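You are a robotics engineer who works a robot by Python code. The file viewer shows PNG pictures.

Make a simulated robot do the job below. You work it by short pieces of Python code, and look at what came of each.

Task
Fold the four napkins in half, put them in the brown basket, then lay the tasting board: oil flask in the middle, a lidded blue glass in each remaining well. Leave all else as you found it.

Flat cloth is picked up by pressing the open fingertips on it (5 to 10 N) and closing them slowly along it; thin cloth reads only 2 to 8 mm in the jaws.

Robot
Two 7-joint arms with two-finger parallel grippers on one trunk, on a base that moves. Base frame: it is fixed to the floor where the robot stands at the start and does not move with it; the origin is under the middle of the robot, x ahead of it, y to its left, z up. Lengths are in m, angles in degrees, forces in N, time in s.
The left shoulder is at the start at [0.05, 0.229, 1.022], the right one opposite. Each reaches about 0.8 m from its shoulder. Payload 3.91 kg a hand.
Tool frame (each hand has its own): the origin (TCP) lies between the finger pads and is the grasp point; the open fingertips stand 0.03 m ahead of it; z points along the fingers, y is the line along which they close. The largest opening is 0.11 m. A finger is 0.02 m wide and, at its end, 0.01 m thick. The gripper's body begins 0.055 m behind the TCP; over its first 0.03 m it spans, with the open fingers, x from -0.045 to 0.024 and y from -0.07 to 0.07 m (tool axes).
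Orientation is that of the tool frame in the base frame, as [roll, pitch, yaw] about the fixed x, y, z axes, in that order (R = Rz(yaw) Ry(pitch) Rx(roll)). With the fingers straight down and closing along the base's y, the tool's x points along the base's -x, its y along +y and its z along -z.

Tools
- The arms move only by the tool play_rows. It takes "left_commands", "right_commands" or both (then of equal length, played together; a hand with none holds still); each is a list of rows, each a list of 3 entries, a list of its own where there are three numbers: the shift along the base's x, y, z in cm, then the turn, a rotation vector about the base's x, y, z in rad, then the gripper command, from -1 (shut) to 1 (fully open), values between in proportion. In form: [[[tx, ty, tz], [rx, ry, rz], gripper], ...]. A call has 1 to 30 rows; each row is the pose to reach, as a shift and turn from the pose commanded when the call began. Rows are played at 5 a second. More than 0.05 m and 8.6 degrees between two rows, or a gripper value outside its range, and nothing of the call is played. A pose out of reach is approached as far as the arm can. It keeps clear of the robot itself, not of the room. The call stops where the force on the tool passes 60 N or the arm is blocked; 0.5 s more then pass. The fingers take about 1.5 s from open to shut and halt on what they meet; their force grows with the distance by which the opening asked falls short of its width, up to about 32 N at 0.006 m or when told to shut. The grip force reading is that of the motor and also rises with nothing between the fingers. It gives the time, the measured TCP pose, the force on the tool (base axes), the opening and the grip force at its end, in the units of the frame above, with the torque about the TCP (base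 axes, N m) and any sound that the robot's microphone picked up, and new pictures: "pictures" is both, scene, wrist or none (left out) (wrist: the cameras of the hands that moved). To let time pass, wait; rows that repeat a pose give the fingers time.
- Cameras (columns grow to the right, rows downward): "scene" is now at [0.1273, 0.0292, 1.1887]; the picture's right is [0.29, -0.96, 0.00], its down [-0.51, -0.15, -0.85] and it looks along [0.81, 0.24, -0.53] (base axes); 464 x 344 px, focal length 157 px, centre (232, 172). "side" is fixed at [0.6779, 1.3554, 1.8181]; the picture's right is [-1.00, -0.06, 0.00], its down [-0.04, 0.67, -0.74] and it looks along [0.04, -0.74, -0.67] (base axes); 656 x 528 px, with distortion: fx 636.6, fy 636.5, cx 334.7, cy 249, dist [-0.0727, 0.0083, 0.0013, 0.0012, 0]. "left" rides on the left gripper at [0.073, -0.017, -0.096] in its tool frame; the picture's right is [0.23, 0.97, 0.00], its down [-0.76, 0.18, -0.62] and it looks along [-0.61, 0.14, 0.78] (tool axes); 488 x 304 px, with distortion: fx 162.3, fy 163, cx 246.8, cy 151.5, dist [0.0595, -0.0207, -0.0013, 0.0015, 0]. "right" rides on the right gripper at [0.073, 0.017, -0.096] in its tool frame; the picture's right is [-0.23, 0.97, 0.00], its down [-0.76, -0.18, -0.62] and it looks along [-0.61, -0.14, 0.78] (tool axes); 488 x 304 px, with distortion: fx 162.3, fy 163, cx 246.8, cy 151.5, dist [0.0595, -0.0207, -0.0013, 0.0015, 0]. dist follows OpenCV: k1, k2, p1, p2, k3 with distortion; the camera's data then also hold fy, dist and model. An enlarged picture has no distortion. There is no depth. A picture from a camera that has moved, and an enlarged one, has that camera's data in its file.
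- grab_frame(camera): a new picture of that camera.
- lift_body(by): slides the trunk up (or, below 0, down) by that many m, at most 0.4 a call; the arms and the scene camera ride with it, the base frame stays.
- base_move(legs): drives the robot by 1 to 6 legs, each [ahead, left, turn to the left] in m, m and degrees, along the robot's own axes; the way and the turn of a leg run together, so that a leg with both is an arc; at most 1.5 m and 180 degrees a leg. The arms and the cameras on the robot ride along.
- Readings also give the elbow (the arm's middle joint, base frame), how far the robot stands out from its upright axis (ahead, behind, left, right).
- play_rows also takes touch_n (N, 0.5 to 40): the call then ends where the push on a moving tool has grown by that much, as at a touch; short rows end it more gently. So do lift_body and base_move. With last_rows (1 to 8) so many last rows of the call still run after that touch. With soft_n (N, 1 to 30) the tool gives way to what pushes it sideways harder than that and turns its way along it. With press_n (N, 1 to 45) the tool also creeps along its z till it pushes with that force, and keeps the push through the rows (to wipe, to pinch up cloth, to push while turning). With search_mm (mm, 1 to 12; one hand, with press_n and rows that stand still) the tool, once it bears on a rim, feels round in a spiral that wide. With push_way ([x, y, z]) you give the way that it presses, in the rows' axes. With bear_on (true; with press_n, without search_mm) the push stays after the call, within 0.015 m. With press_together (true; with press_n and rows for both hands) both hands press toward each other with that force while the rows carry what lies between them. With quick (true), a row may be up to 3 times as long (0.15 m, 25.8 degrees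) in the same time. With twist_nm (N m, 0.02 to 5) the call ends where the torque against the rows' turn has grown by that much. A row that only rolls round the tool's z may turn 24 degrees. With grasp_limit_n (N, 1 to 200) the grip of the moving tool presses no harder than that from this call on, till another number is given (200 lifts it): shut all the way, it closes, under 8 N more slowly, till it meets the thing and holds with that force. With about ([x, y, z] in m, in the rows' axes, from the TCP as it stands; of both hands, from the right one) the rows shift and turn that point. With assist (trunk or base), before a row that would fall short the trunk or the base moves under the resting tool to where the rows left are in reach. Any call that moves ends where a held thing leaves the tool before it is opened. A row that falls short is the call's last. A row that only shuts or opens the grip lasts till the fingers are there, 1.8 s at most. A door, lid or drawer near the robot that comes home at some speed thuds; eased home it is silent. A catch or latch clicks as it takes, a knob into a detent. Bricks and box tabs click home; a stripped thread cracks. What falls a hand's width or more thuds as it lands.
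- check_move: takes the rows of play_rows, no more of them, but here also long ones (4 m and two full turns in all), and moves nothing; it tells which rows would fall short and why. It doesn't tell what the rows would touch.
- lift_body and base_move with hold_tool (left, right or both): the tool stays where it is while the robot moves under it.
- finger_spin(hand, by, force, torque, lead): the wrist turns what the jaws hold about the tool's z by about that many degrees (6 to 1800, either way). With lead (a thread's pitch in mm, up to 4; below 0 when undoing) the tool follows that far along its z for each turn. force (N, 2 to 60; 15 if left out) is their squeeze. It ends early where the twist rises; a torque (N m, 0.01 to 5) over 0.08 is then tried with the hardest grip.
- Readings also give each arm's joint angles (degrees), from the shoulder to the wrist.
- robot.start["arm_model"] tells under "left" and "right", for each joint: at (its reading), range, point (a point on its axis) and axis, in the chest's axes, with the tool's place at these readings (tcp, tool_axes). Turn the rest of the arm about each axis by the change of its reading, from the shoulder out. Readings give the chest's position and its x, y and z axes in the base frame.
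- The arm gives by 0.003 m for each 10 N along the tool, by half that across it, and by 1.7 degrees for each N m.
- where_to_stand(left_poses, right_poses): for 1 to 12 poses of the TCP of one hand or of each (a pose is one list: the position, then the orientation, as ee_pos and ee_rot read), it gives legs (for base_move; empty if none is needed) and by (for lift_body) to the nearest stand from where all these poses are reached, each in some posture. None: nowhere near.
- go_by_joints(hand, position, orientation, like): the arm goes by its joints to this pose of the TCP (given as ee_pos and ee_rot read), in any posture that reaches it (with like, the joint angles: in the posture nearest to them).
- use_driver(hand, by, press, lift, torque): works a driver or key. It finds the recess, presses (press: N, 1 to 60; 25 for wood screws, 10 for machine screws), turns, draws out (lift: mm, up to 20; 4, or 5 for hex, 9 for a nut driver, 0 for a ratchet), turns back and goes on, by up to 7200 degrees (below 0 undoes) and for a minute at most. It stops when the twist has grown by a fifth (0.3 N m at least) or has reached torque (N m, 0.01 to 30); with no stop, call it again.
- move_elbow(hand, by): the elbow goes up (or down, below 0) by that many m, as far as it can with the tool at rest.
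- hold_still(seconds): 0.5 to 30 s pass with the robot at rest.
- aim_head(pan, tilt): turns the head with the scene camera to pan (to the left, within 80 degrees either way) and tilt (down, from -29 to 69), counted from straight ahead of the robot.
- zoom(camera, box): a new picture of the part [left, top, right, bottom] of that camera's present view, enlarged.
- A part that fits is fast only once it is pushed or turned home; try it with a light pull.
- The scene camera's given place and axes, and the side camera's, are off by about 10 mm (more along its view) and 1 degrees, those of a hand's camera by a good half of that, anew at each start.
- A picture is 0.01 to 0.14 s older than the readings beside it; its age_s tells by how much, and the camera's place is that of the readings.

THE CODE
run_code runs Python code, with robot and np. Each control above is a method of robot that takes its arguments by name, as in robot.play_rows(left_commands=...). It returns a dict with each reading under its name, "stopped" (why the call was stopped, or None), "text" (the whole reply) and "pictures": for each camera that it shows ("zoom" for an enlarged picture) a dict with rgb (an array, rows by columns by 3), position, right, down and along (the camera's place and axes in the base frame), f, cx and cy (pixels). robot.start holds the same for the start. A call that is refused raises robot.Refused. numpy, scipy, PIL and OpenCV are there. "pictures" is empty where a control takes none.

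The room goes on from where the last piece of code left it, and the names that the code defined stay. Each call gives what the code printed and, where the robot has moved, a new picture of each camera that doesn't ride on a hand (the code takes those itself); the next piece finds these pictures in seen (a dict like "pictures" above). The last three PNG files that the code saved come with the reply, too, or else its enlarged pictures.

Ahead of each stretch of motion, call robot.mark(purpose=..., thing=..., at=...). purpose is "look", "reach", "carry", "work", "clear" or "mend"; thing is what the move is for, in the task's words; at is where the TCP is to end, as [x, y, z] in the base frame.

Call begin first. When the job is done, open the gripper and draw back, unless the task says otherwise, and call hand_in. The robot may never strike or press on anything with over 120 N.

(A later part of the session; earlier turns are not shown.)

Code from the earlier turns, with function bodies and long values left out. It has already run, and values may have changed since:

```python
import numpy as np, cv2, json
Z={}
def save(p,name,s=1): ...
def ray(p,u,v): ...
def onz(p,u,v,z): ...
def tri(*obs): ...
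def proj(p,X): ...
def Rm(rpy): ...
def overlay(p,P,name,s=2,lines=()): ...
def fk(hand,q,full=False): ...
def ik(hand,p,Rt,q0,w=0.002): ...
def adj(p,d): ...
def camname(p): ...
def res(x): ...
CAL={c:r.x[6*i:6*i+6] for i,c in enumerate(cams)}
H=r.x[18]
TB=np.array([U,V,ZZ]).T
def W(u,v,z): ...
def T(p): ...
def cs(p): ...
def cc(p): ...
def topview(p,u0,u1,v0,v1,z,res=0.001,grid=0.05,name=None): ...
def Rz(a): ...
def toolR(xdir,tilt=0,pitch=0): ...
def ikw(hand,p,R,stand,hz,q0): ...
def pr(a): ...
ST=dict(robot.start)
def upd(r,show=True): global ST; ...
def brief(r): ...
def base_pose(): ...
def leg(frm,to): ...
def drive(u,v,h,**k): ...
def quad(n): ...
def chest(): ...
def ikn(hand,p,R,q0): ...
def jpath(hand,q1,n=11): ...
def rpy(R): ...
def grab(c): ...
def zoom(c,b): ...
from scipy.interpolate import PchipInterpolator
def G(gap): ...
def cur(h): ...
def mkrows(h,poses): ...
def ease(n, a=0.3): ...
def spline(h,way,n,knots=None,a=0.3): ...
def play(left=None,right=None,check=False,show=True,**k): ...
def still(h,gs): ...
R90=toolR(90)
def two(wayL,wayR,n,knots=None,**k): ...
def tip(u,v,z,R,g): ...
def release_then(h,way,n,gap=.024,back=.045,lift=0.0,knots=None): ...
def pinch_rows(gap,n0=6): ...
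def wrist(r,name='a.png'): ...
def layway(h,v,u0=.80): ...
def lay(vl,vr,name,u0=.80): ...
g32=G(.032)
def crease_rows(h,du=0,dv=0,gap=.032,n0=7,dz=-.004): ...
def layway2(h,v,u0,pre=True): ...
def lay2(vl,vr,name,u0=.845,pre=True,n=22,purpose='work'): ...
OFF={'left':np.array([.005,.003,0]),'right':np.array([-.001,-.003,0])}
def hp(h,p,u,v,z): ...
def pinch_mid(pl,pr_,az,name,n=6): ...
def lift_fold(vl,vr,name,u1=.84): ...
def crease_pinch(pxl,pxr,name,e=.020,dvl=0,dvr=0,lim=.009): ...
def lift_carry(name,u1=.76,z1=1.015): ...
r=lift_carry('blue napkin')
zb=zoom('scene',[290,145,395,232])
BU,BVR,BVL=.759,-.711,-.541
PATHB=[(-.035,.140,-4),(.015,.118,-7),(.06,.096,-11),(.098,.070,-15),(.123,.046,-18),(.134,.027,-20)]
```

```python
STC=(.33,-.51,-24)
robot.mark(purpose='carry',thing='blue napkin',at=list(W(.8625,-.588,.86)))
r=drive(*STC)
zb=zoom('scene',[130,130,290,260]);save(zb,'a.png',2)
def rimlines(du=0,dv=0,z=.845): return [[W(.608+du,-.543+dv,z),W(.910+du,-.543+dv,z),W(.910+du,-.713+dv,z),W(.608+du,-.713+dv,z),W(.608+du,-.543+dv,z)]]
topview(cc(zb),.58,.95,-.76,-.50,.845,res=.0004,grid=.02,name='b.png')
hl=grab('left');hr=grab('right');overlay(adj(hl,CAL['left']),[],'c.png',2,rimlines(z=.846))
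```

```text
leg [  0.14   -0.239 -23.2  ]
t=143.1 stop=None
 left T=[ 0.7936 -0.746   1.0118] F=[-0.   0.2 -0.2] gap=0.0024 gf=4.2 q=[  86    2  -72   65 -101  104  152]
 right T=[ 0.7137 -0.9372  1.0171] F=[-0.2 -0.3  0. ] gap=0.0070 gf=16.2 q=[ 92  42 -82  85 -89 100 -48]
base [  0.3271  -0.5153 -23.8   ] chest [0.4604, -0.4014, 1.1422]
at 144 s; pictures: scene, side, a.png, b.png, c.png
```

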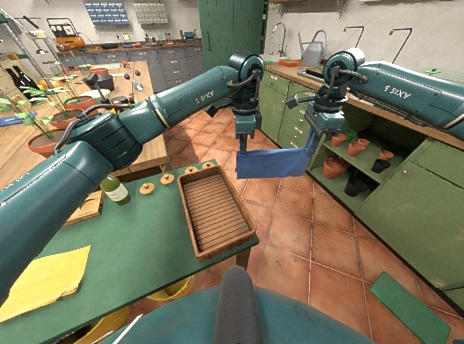

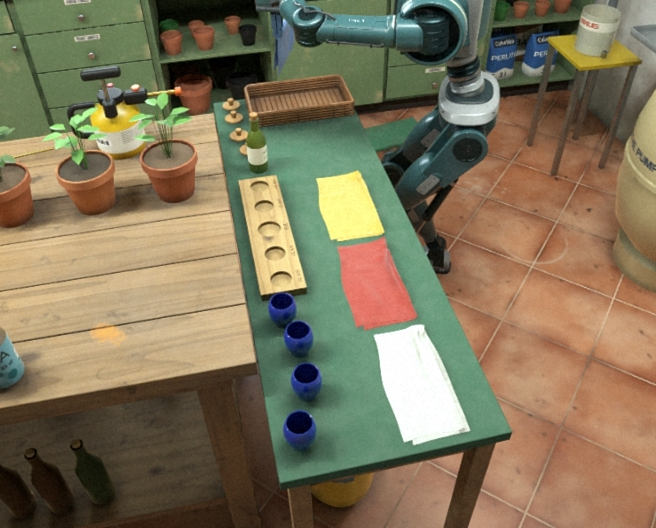

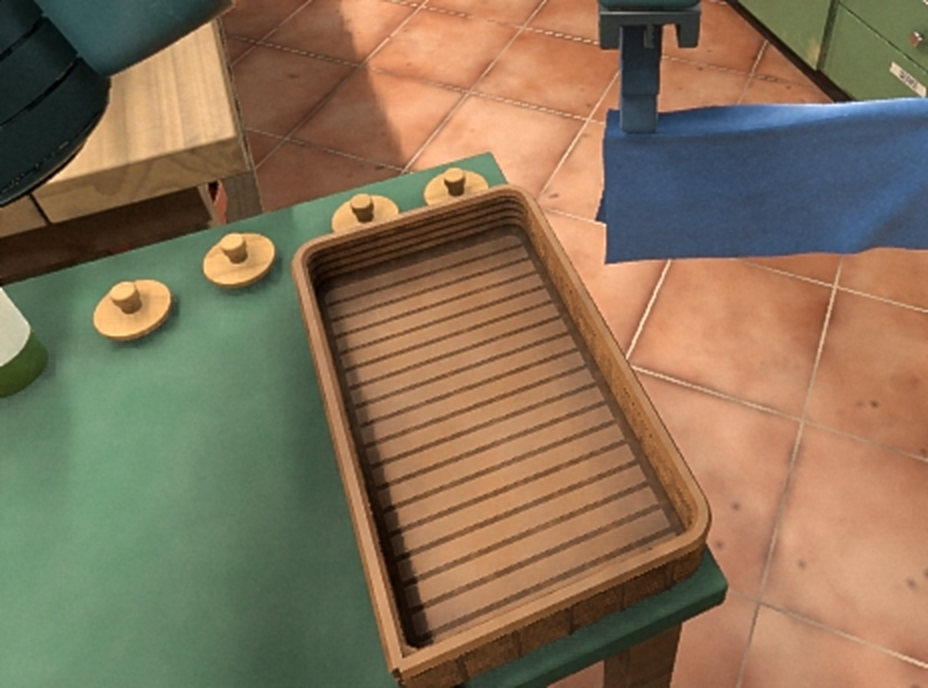

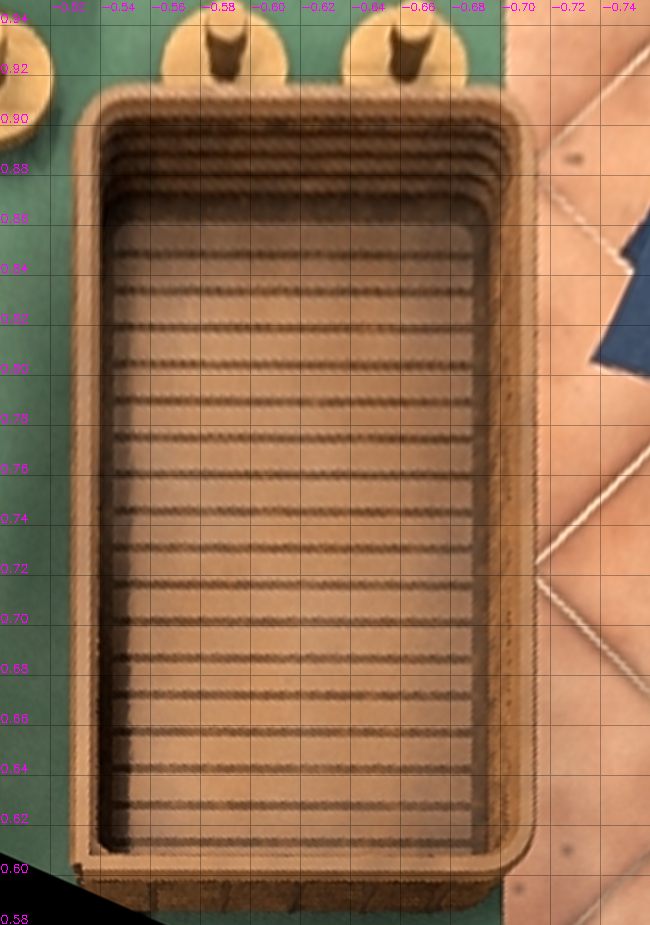

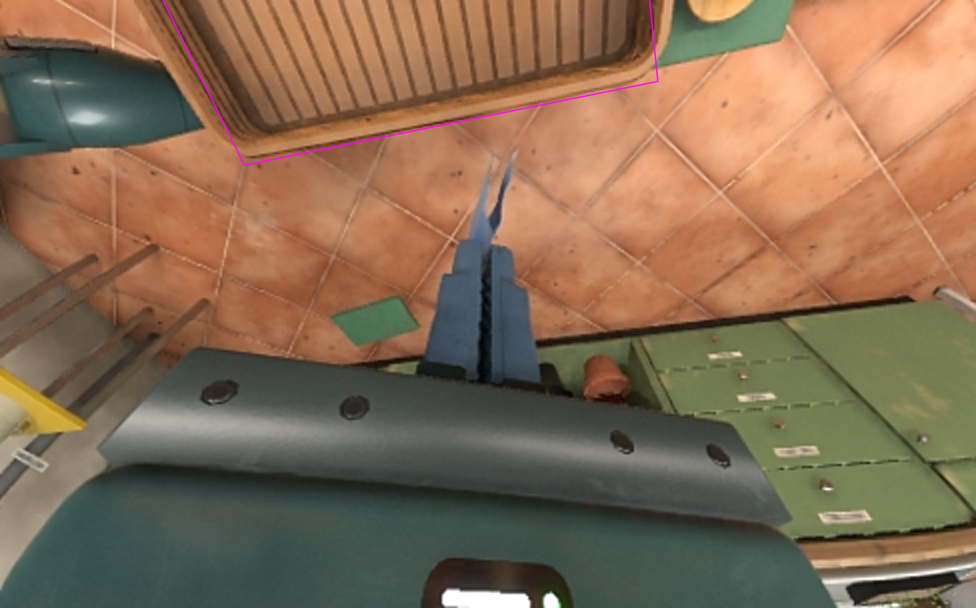

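```python
def pair_state():
    (pl,Rl),(pr_,Rr_)=cur('left'),cur('right')
    tl,tr=T(pl+.03*Rl[:,2]),T(pr_+.03*Rr_[:,2]);m=(tl+tr)/2;d=tl-tr
    az=np.degrees(np.arctan2(d[1],d[0]));far=np.array([np.cos(np.radians(az-90)),np.sin(np.radians(az-90)),0])
    tilt=-np.degrees(np.arcsin(T(Rl[:,2])@far))
    return np.array([m[0],m[1],m[2],az,tilt]),np.linalg.norm(d[:2])
def pair_path(way,n,a=.25,knots=None,D=None):
    s0,D0=pair_state();D=D0 if D is None else D;X=np.array([s0]+way)
    if knots is None:
        d=np.linalg.norm(np.diff(X,axis=0)*[1,1,1,.003,.0005],axis=1);knots=np.r_[0,np.cumsum(d)]/d.sum()
    Y=PchipInterpolator(knots,X)(np.clip(ease(n,a),0,1));A=[];B=[]
    for u,v,z,az,tl in Y:
        R=toolR(az,tl);e=np.array([np.cos(np.radians(az)),np.sin(np.radians(az))])*D/2
        A.append(tip(u+e[0],v+e[1],z-.002,R,-1));B.append(tip(u-e[0],v-e[1],z+.002,R,-1))
    return A,B
print(pair_state())
BU,BVR=.759,-.706;ZF=.805
Dcur=pair_state()[1]
a,b=pair_path([[BU,BVR-.08,.975,22,-2],[BU,BVR-.04,ZF+.143,0,-4]],15,D=Dcur)
c=play(a,b,check=True)
assert 'every row' in c['text']
robot.mark(purpose='carry',thing='blue napkin',at=list(W(.8625,-.583,.86)))
r=play(a,b,pictures='wrist');print(pair_state())
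hl,hr=wrist(r)
save(zoom('scene',[150,120,290,260]),'c.png',2)
save(zoom('side',[230,20,390,150]),'b.png',1.5)
```

```text
(array([ 0.7538, -0.8416,  0.9845, 67.304 , -0.2   ]), np.float64(0.2070659772301146))
every row is in reach
t=147.3 stop=None
 left T=[ 0.862  -0.7448  0.975 ] F=[-0.1  0.2 -0.1] gap=0.0024 gf=3.8 q=[  86    3  -76   52 -101   94   71]
 right T=[ 0.6558 -0.7451  0.98  ] F=[-0.1 -0.6 -0.2] gap=0.0067 gf=15.3 q=[ 90  29 -85 112 -90  98  59]
  > left joints allow a turn about the tool's z of: [240.0, -100.0]
  > right joints allow a turn about the tool's z of: [110.0, -230.0]
(array([ 0.759 , -0.747 ,  0.9476,  0.0053, -4.2004]), np.float64(0.20631888817817334))
at 148 s; pictures: scene, side, a.png, c.png, b.png
```

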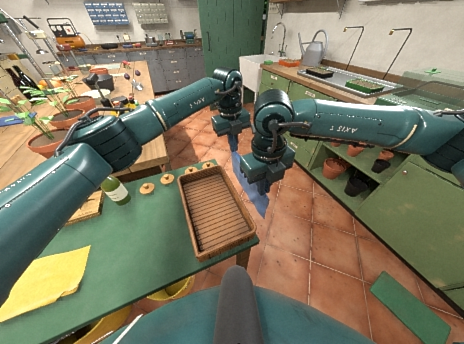

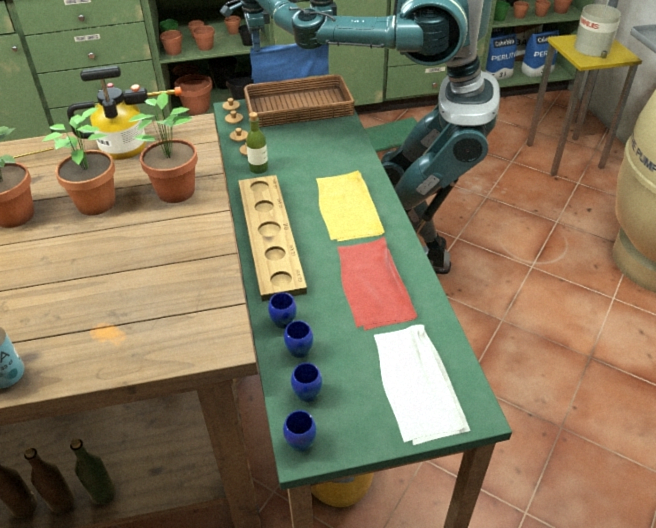

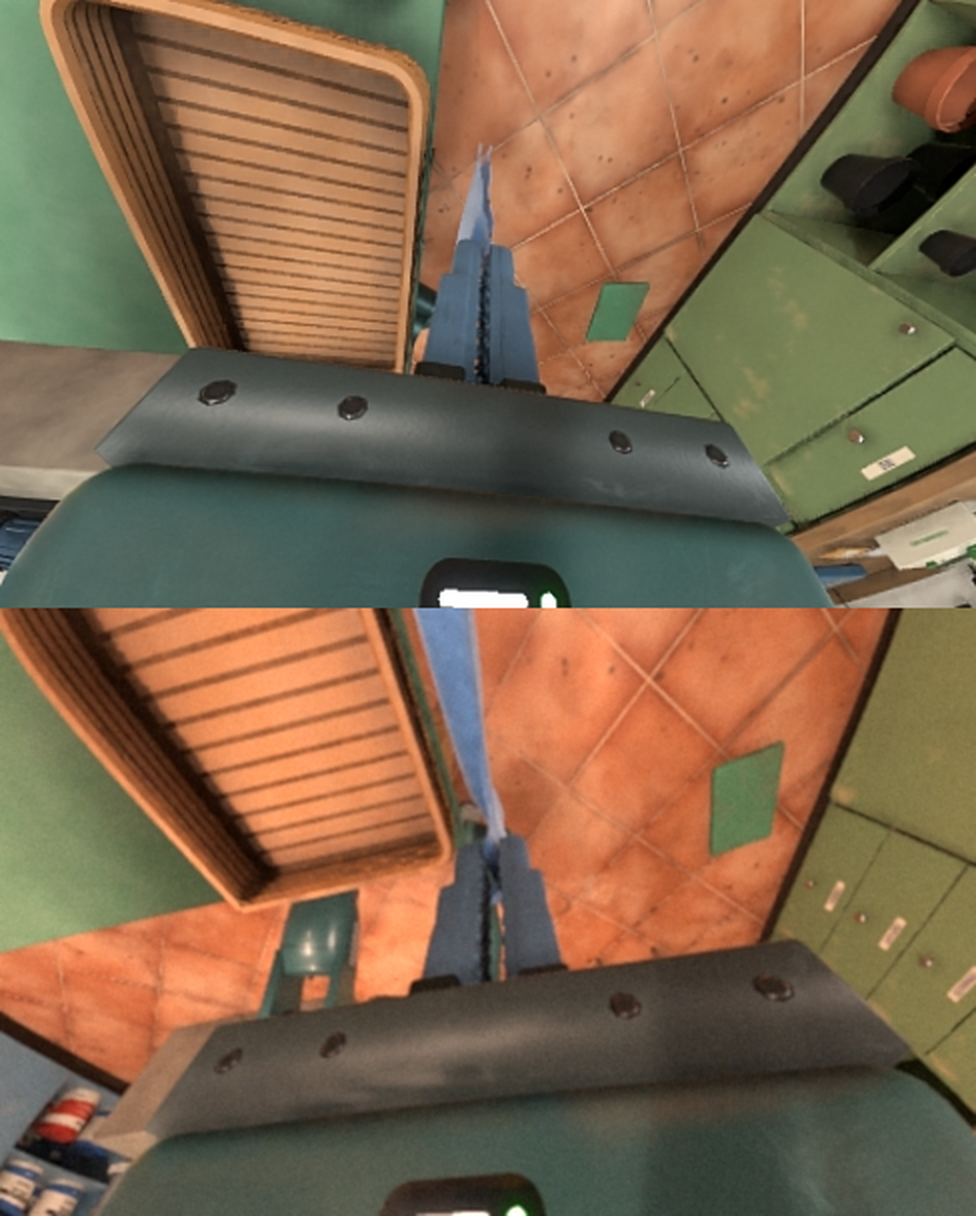

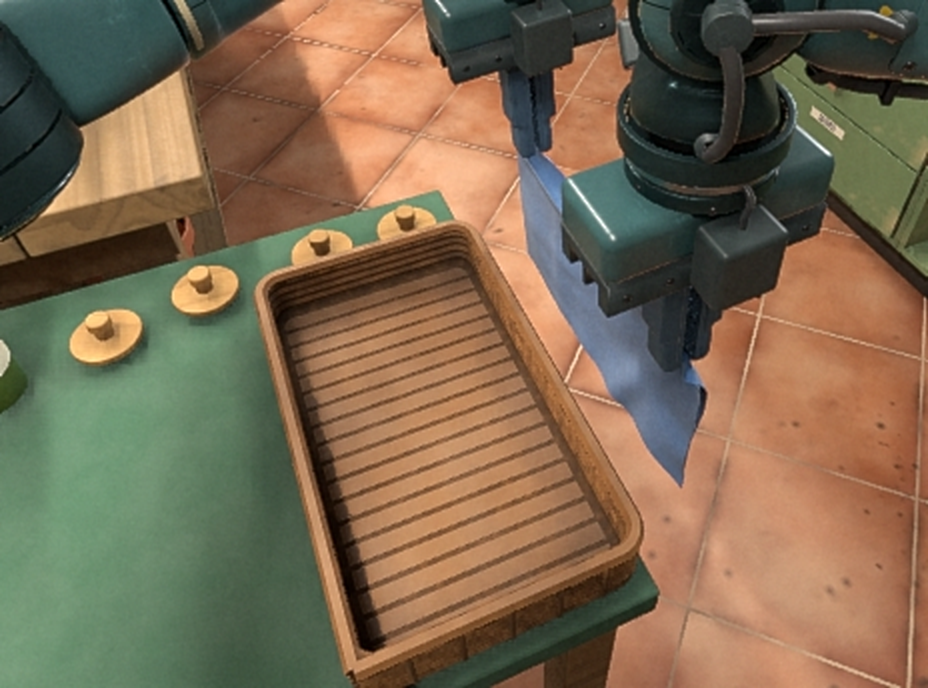

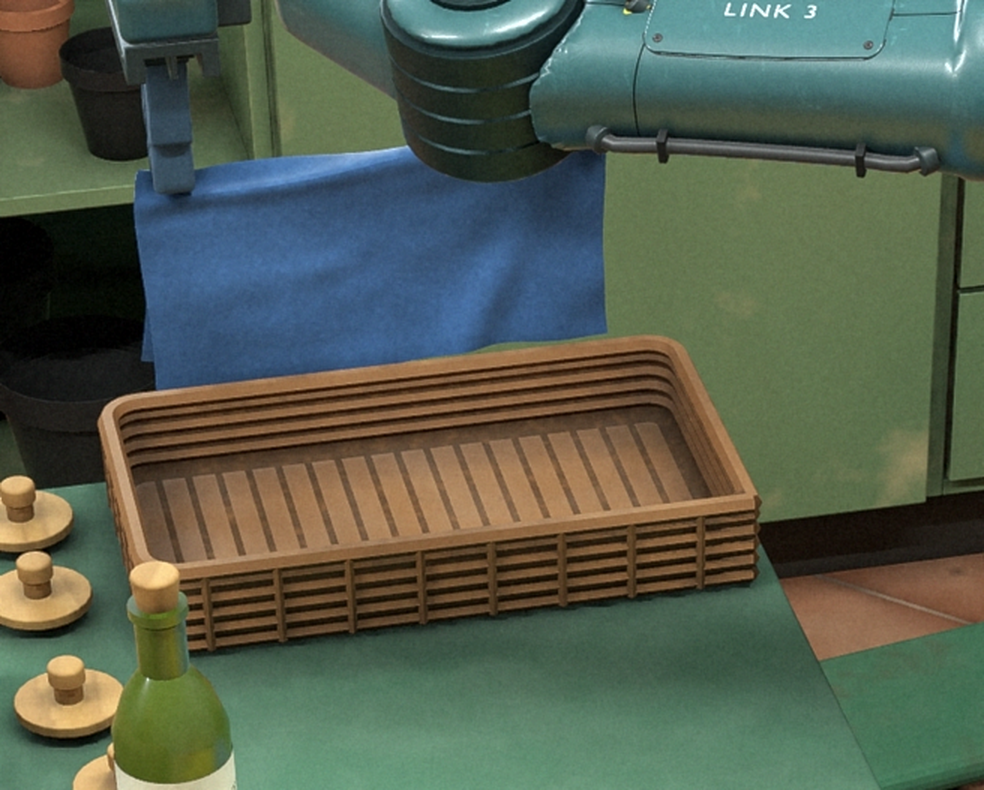

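```python
def hp2(h,p,u,v,z):
    R=cur(h)[1];R90_=toolR(90);off=R@R90_.T@(TB@OFF[h])
    return T(onz(adj(p,CAL['left']) if h=='left' else p,u,v,z)+off)
for u,v in[(407,200),(396,360),(131,200),(195,330),(250,40)]: print('L',hp2('left',hl,u/2,v/2,.846))
for u,v in[(389,700),(438,830),(85,720),(215,862),(340,880)]: print('R',hp2('right',hr,u/2,(v-608)/2,.850))
PATHB=[(.012,.119,-7),(.06,.096,-11),(.098,.070,-15),(.123,.046,-18),(.134,.026,-20)]
a,b=pair_path([[BU,BVR+d,ZF+hh,0,tl] for d,hh,tl in PATHB],17,a=.2,D=Dcur)
c=play(a,b,check=True)
```

```text
L [ 0.8422 -0.7028  0.8464]
L [ 0.6735 -0.7018  0.8464]
L [ 0.8062 -0.5324  0.8464]
L [ 0.6903 -0.5352  0.8464]
L [ 0.9095 -0.6214  0.8464]
R [ 0.7147 -0.7047  0.8499]
R [ 0.6349 -0.7061  0.8499]
R [ 0.7425 -0.5387  0.8499]
R [ 0.6497 -0.5427  0.8499]
R [ 0.614  -0.6189  0.8499]
every row is in reach
at 148 s; pictures: scene, side
```

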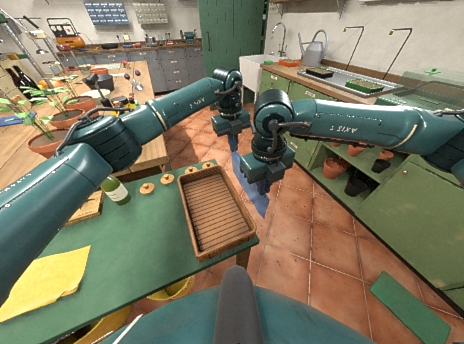

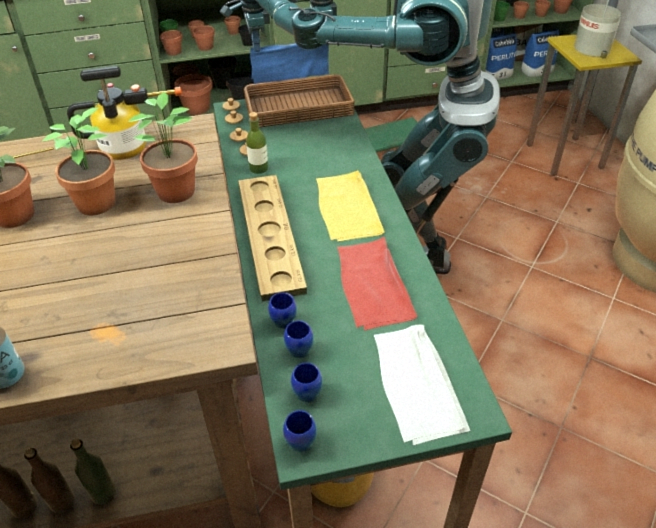

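```python
PATHB=[(.012,.119,-7),(.06,.096,-11),(.098,.070,-15),(.122,.046,-18),(.132,.027,-19)]
a,b=pair_path([[BU+.002,BVR+d,ZF+hh,0,tl] for d,hh,tl in PATHB],17,a=.2,D=Dcur)
r=play(a,b,pictures='wrist');print(pair_state())
hl,hr=wrist(r)
save(zoom('scene',[150,140,290,270]),'c.png',2)
save(zoom('side',[235,45,375,150]),'b.png',1.5)
```

```text
t=151.6 stop=None
 left T=[ 0.8655 -0.5639  0.8588] F=[-0.8  0.4  0.2] gap=0.0024 gf=4.2 q=[  64   44  -72   92 -101   73   68]
 right T=[ 0.6581 -0.5635  0.8622] F=[ 0.6 -0.4 -0.2] gap=0.0067 gf=15.1 q=[  82  -12 -102   90 -101   99   80]
  > left joints allow a turn about the tool's z of: [240.0, -100.0]
  > right joints allow a turn about the tool's z of: [90.0, -250.0]
(array([  0.7617,  -0.5733,   0.8321,  -0.0007, -18.3993]), np.float64(0.20721005830311096))
at 152 s; pictures: scene, side, a.png, c.png, b.png
```

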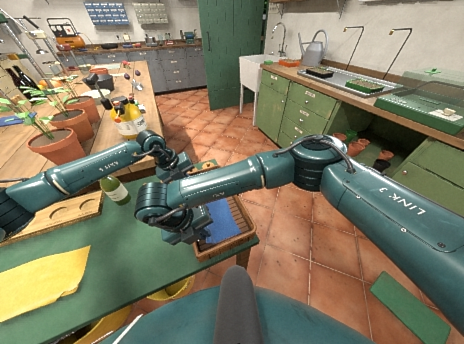

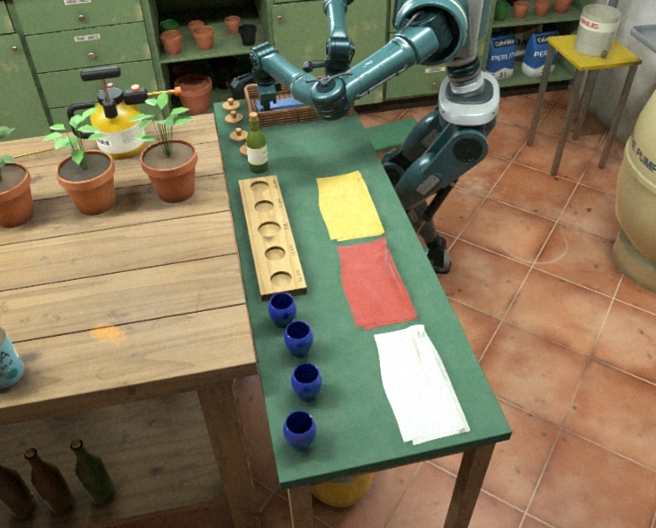

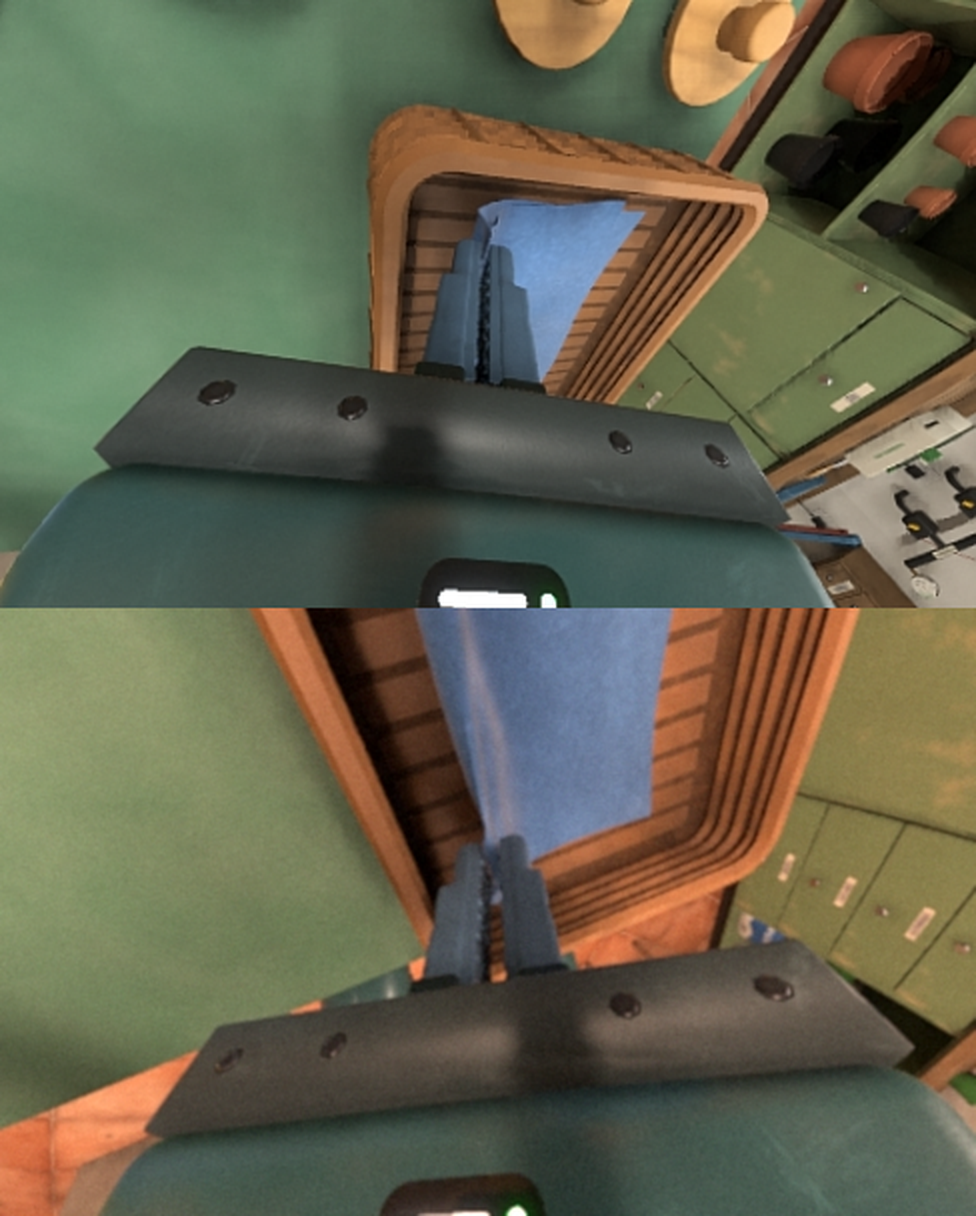

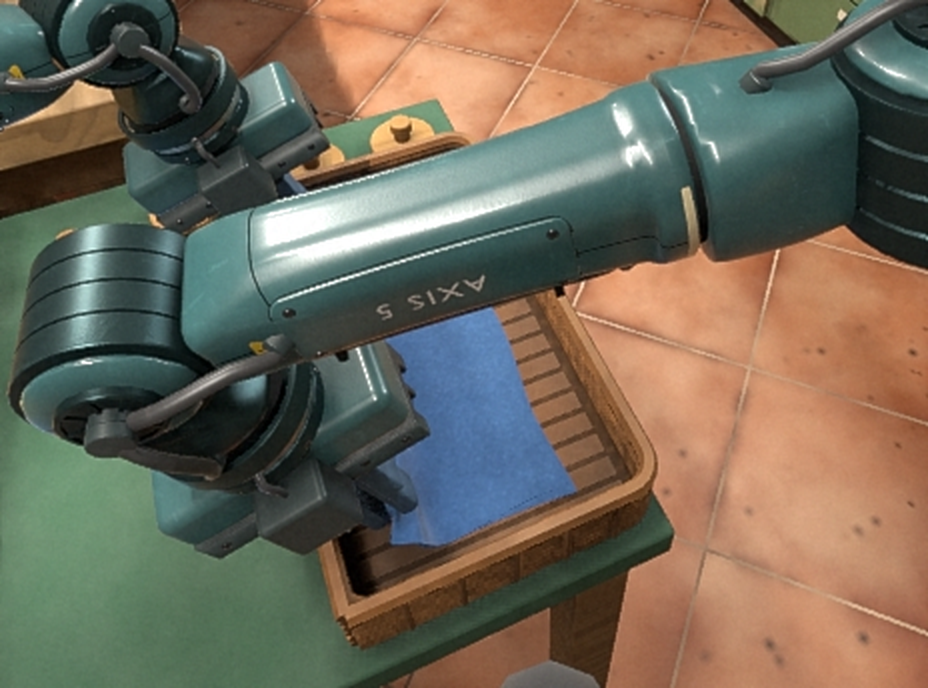

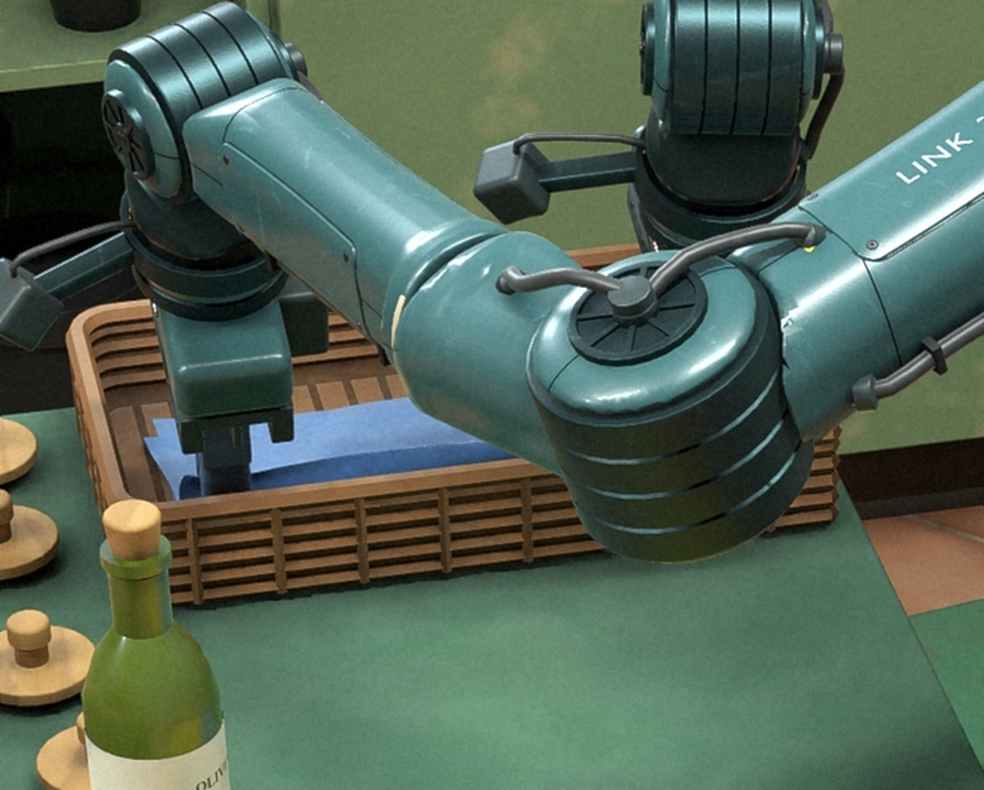

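```python
def leave_basket(rel,name,zc=.93,gap=.016,n=17,D=.207):
    bu,bv,bh=base_pose();m=np.array([bu,bv])+Rz(bh)[:2,:2]@np.array(rel);az=90+bh
    s0,D0=pair_state();out={}
    p_,R_=cur('left');ax=T(R_[:,2])
    X=np.array([s0,s0+np.r_[-.045*ax,0,0],[(s0[0]+m[0])/2,(s0[1]+.015+m[1])/2,zc-.032,az*.4,-7],[m[0],m[1],zc-.028,az,0]])
    kn=[0,.2,.53,1];s=np.clip(ease(n,.25),0,1);Y=PchipInterpolator(kn,X)(s);gg=np.interp(s,kn,[G(gap),G(gap),g32,g32])
    A=[(*cur('left'),G(gap))];B=[(*cur('right'),G(gap))]
    for (u,v,z,a_,tl),g_ in zip(Y,gg):
        R=toolR(a_,tl);e=np.array([np.cos(np.radians(a_)),np.sin(np.radians(a_))])*D0/2
        A.append(tip(u+e[0],v+e[1],z-.002,R,g_));B.append(tip(u-e[0],v-e[1],z+.002,R,g_))
    c=play(A,B,check=True);assert 'every row' in c['text']
    robot.mark(purpose='clear',thing=name,at=list(A[-1][0]))
    return play(A,B,pictures='wrist')
r=leave_basket((.42,.14),'blue napkin')
hl,hr=wrist(r)
save(zoom('scene',[150,140,290,270]),'c.png',2)
save(zoom('side',[235,45,375,150]),'b.png',1.5)
```

```text
every row is in reach
t=156.1 stop=None
 left T=[ 0.8093 -0.4636  0.9299] F=[0.1 0.2 0. ] gap=0.0324 gf=0.1 q=[ 69  55 -68 113 -99  98 145]
 right T=[ 0.7254 -0.653   0.9342] F=[-0.3 -0.3  0. ] gap=0.0317 gf=0.1 q=[ 88   9 -91  92 -92  89  -7]
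  > left joints allow a turn about the tool's z of: [310.0, -30.0]
  > right joints allow a turn about the tool's z of: [180.0, -160.0]
at 156 s; pictures: scene, side, a.png, c.png, b.png
```

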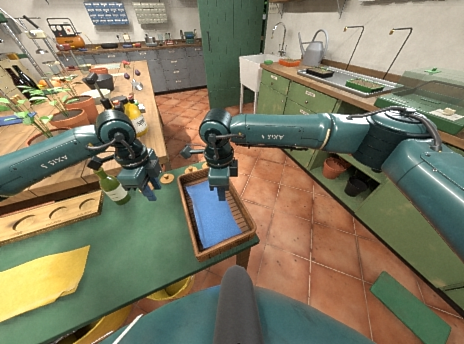

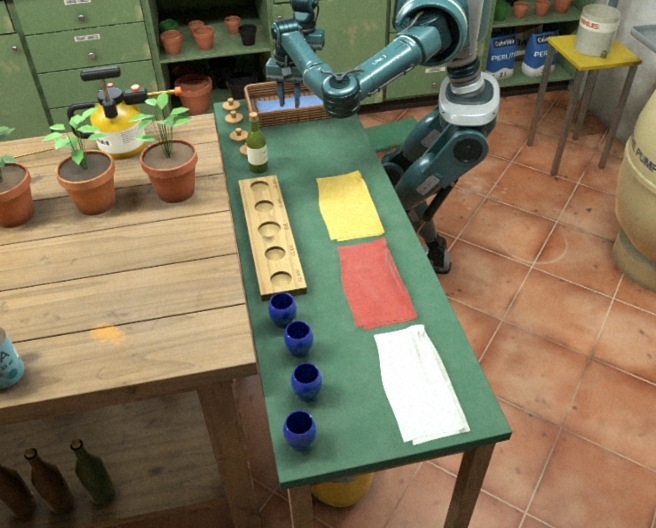

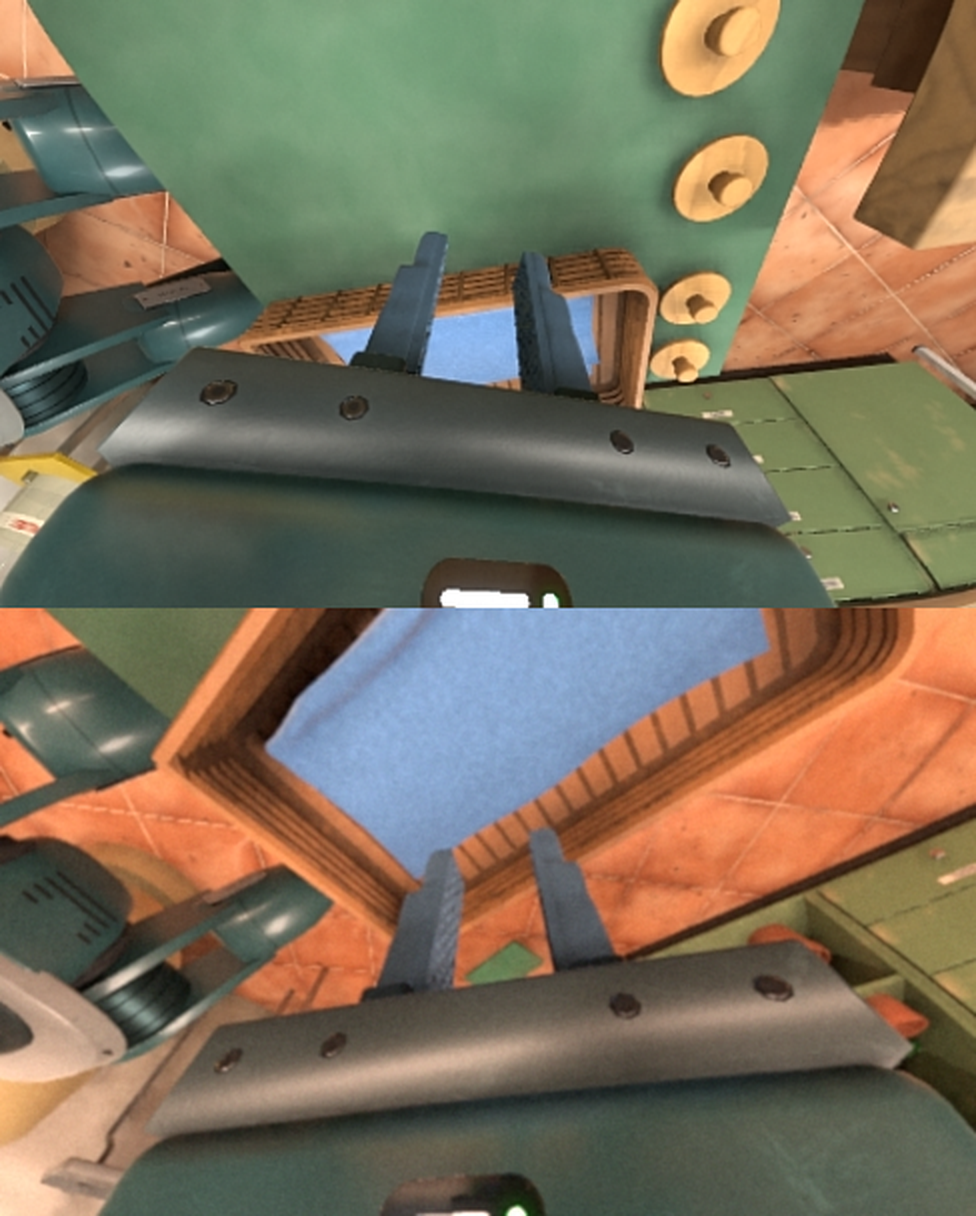

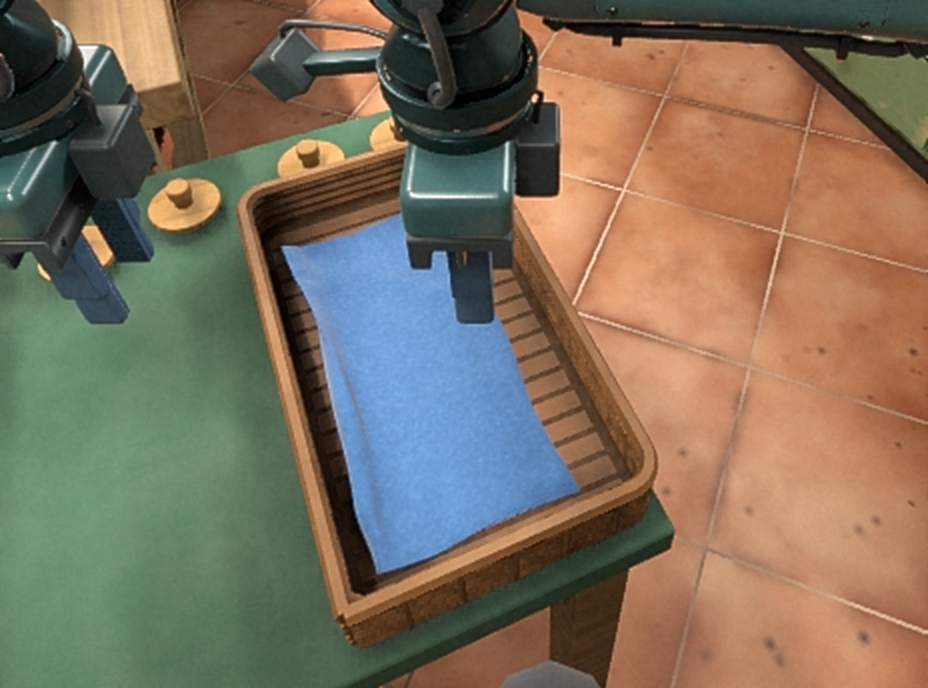

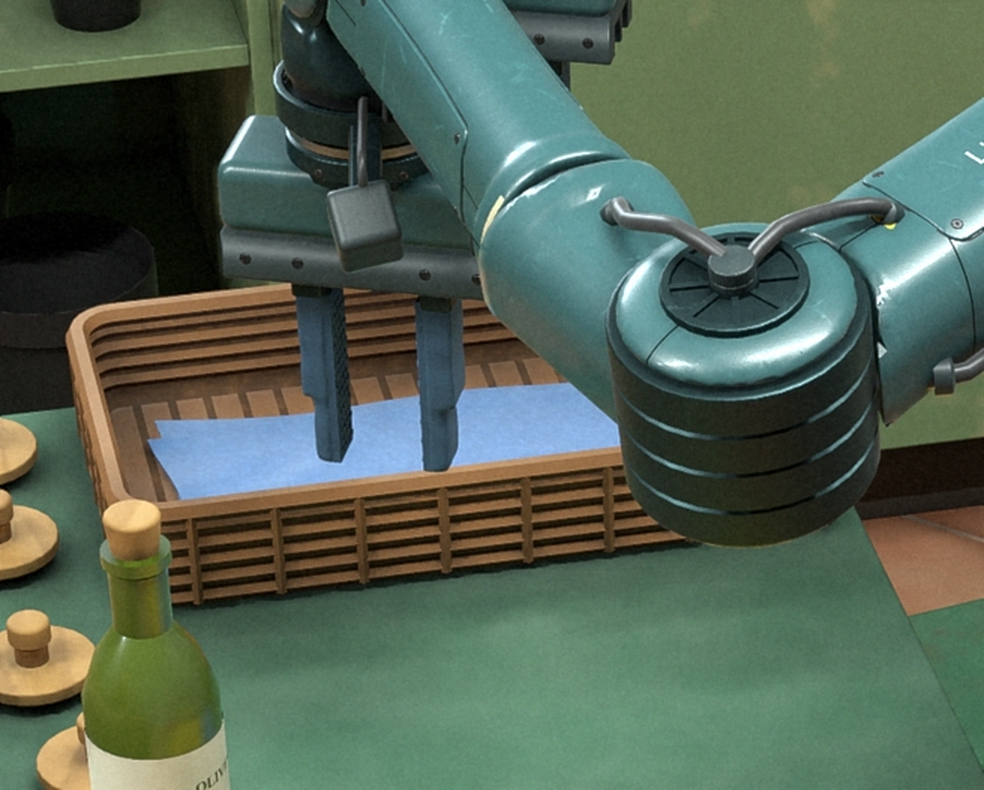

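```python
robot.mark(purpose='reach',thing='yellow napkin',at=list(W(.664,-.008,.83)))
r=drive(.243,-.25,0)
hl=grab('left');hr=grab('right');wrist({'pictures':{'left':hl,'right':hr}})
zs=zoom('scene',[145,165,245,235]);topview(cc(zs),.62,.83,-.27,.05,H+.004,res=.00035,grid=.02,name='b.png')
zb=zoom('side',[235,65,365,135]);save(zb,'c.png',1.5)
```

```text
leg [-0.138  0.244 23.9  ]
t=159.0 stop=None
 left T=[ 0.6634 -0.0033  0.9303] F=[0.2 0.6 0. ] gap=0.0324 gf=0.1 q=[  69   55  -68  113 -100   98  144]
 right T=[ 0.6641 -0.2107  0.9341] F=[-0.  -0.1  0.2] gap=0.0317 gf=0.1 q=[ 88   9 -91  92 -92  89  -7]
base [ 0.2417 -0.2532  0.6   ] chest [0.3054, -0.1688, 1.14]
at 159 s; pictures: scene, side, a.png, b.png, c.png
```

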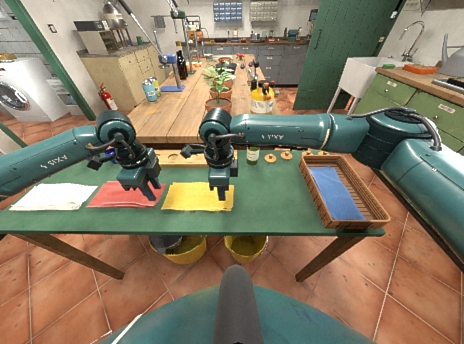

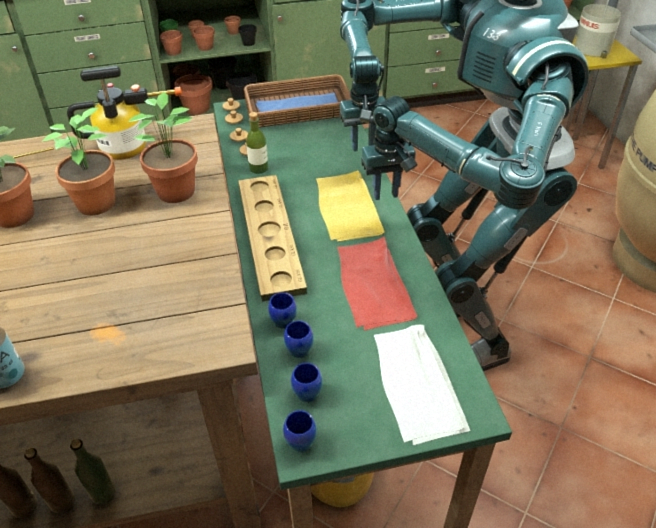

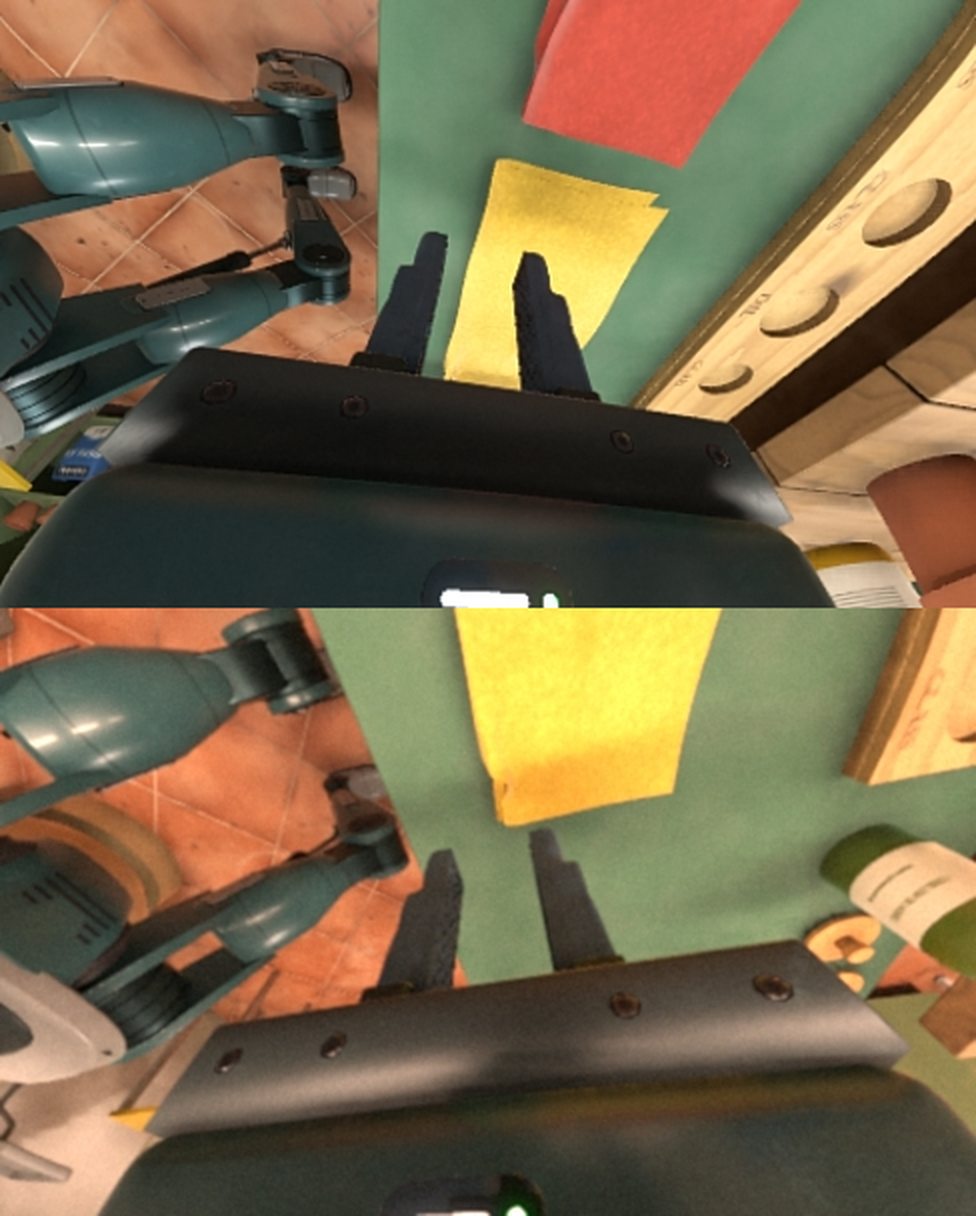

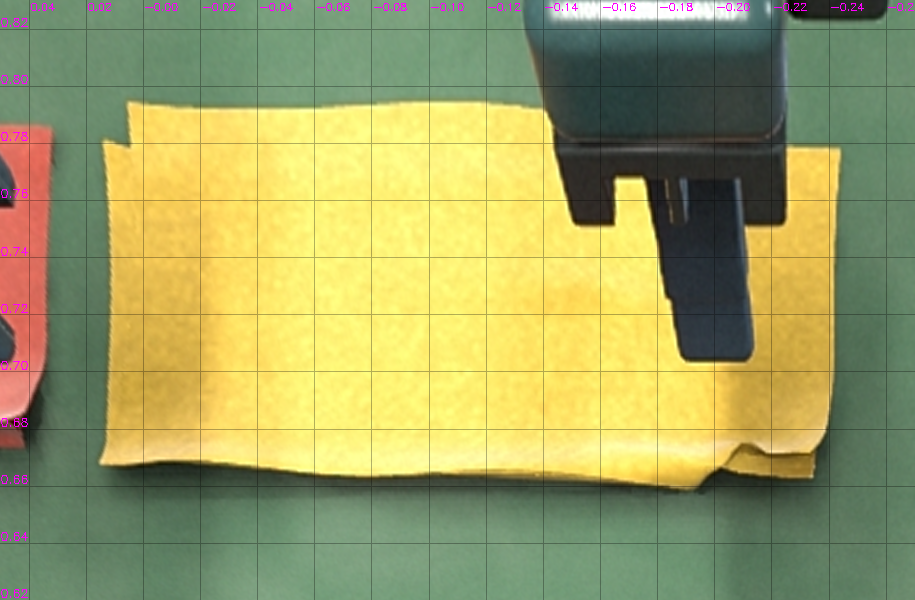

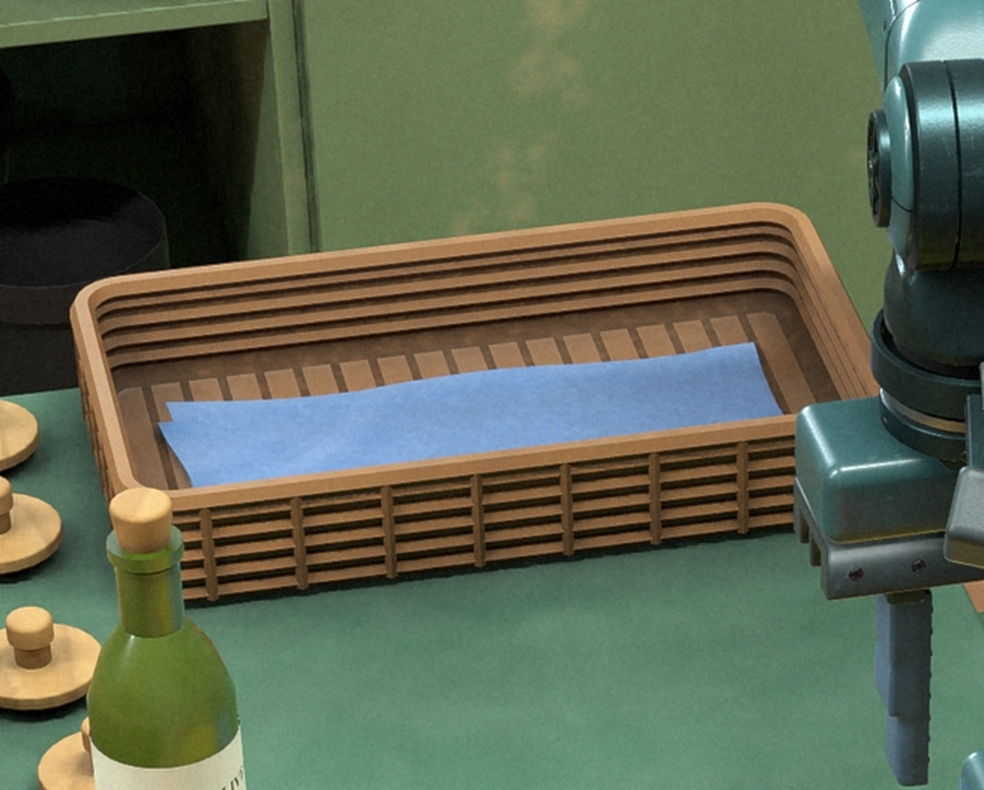

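```python
def straddle(pxl,pxr,el,er,name,e=.020,n=6):
    cl=hp('left',hl,pxl[0]/2,pxl[1]/2,.805);cr=hp('right',hr,pxr[0]/2,(pxr[1]-608)/2,.808)
    vl=hp('left',hl,el[0]/2,el[1]/2,.802)[1];vr=hp('right',hr,er[0]/2,(er[1]-608)/2,.806)[1]
    vm=(vl+vr)/2;print(cl,cr,vl,vr)
    pl=(cl[0]+e-.016,vm+.1035);pr_=(cr[0]+e-.016,vm-.1035);print(pl,pr_)
    assert abs(pl[0]-.672)<.016 and abs(pr_[0]-.672)<.016 and .235<vl-vr<.265
    az=np.degrees(np.arctan2(pl[1]-pr_[1],pl[0]-pr_[0]));R=toolR(az)
    robot.mark(purpose='reach',thing=name,at=list(W(*pl,.83)))
    return two([(W(*pl,.852),R,g32)],[(W(*pr_,.856),R,g32)],n,pictures='wrist')
r=straddle((493,185),(494,795),(530,165),(540,822),'yellow napkin')
hl,hr=wrist(r)
```

```text
[0.6691 0.0011 0.805 ] [ 0.6627 -0.215   0.808 ] 0.01813736043559614 -0.24179736827278644
(np.float64(0.6731327715592488), np.float64(-0.00833000391859516)) (np.float64(0.6666599417659077), np.float64(-0.21533000391859514))
t=160.5 stop=None
 left T=[ 0.673  -0.0078  0.8516] F=[0.2 0.6 0.1] gap=0.0324 gf=0.0 q=[  62   52  -73  108 -108   90  140]
 right T=[ 0.6666 -0.2152  0.8556] F=[-0.  -0.4 -0.1] gap=0.0317 gf=0.0 q=[ 81   9 -96  89 -99  82  -7]
  > left joints allow a turn about the tool's z of: [310.0, -30.0]
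  > right joints allow a turn about the tool's z of: [180.0, -160.0]
at 161 s; pictures: scene, side, a.png
```

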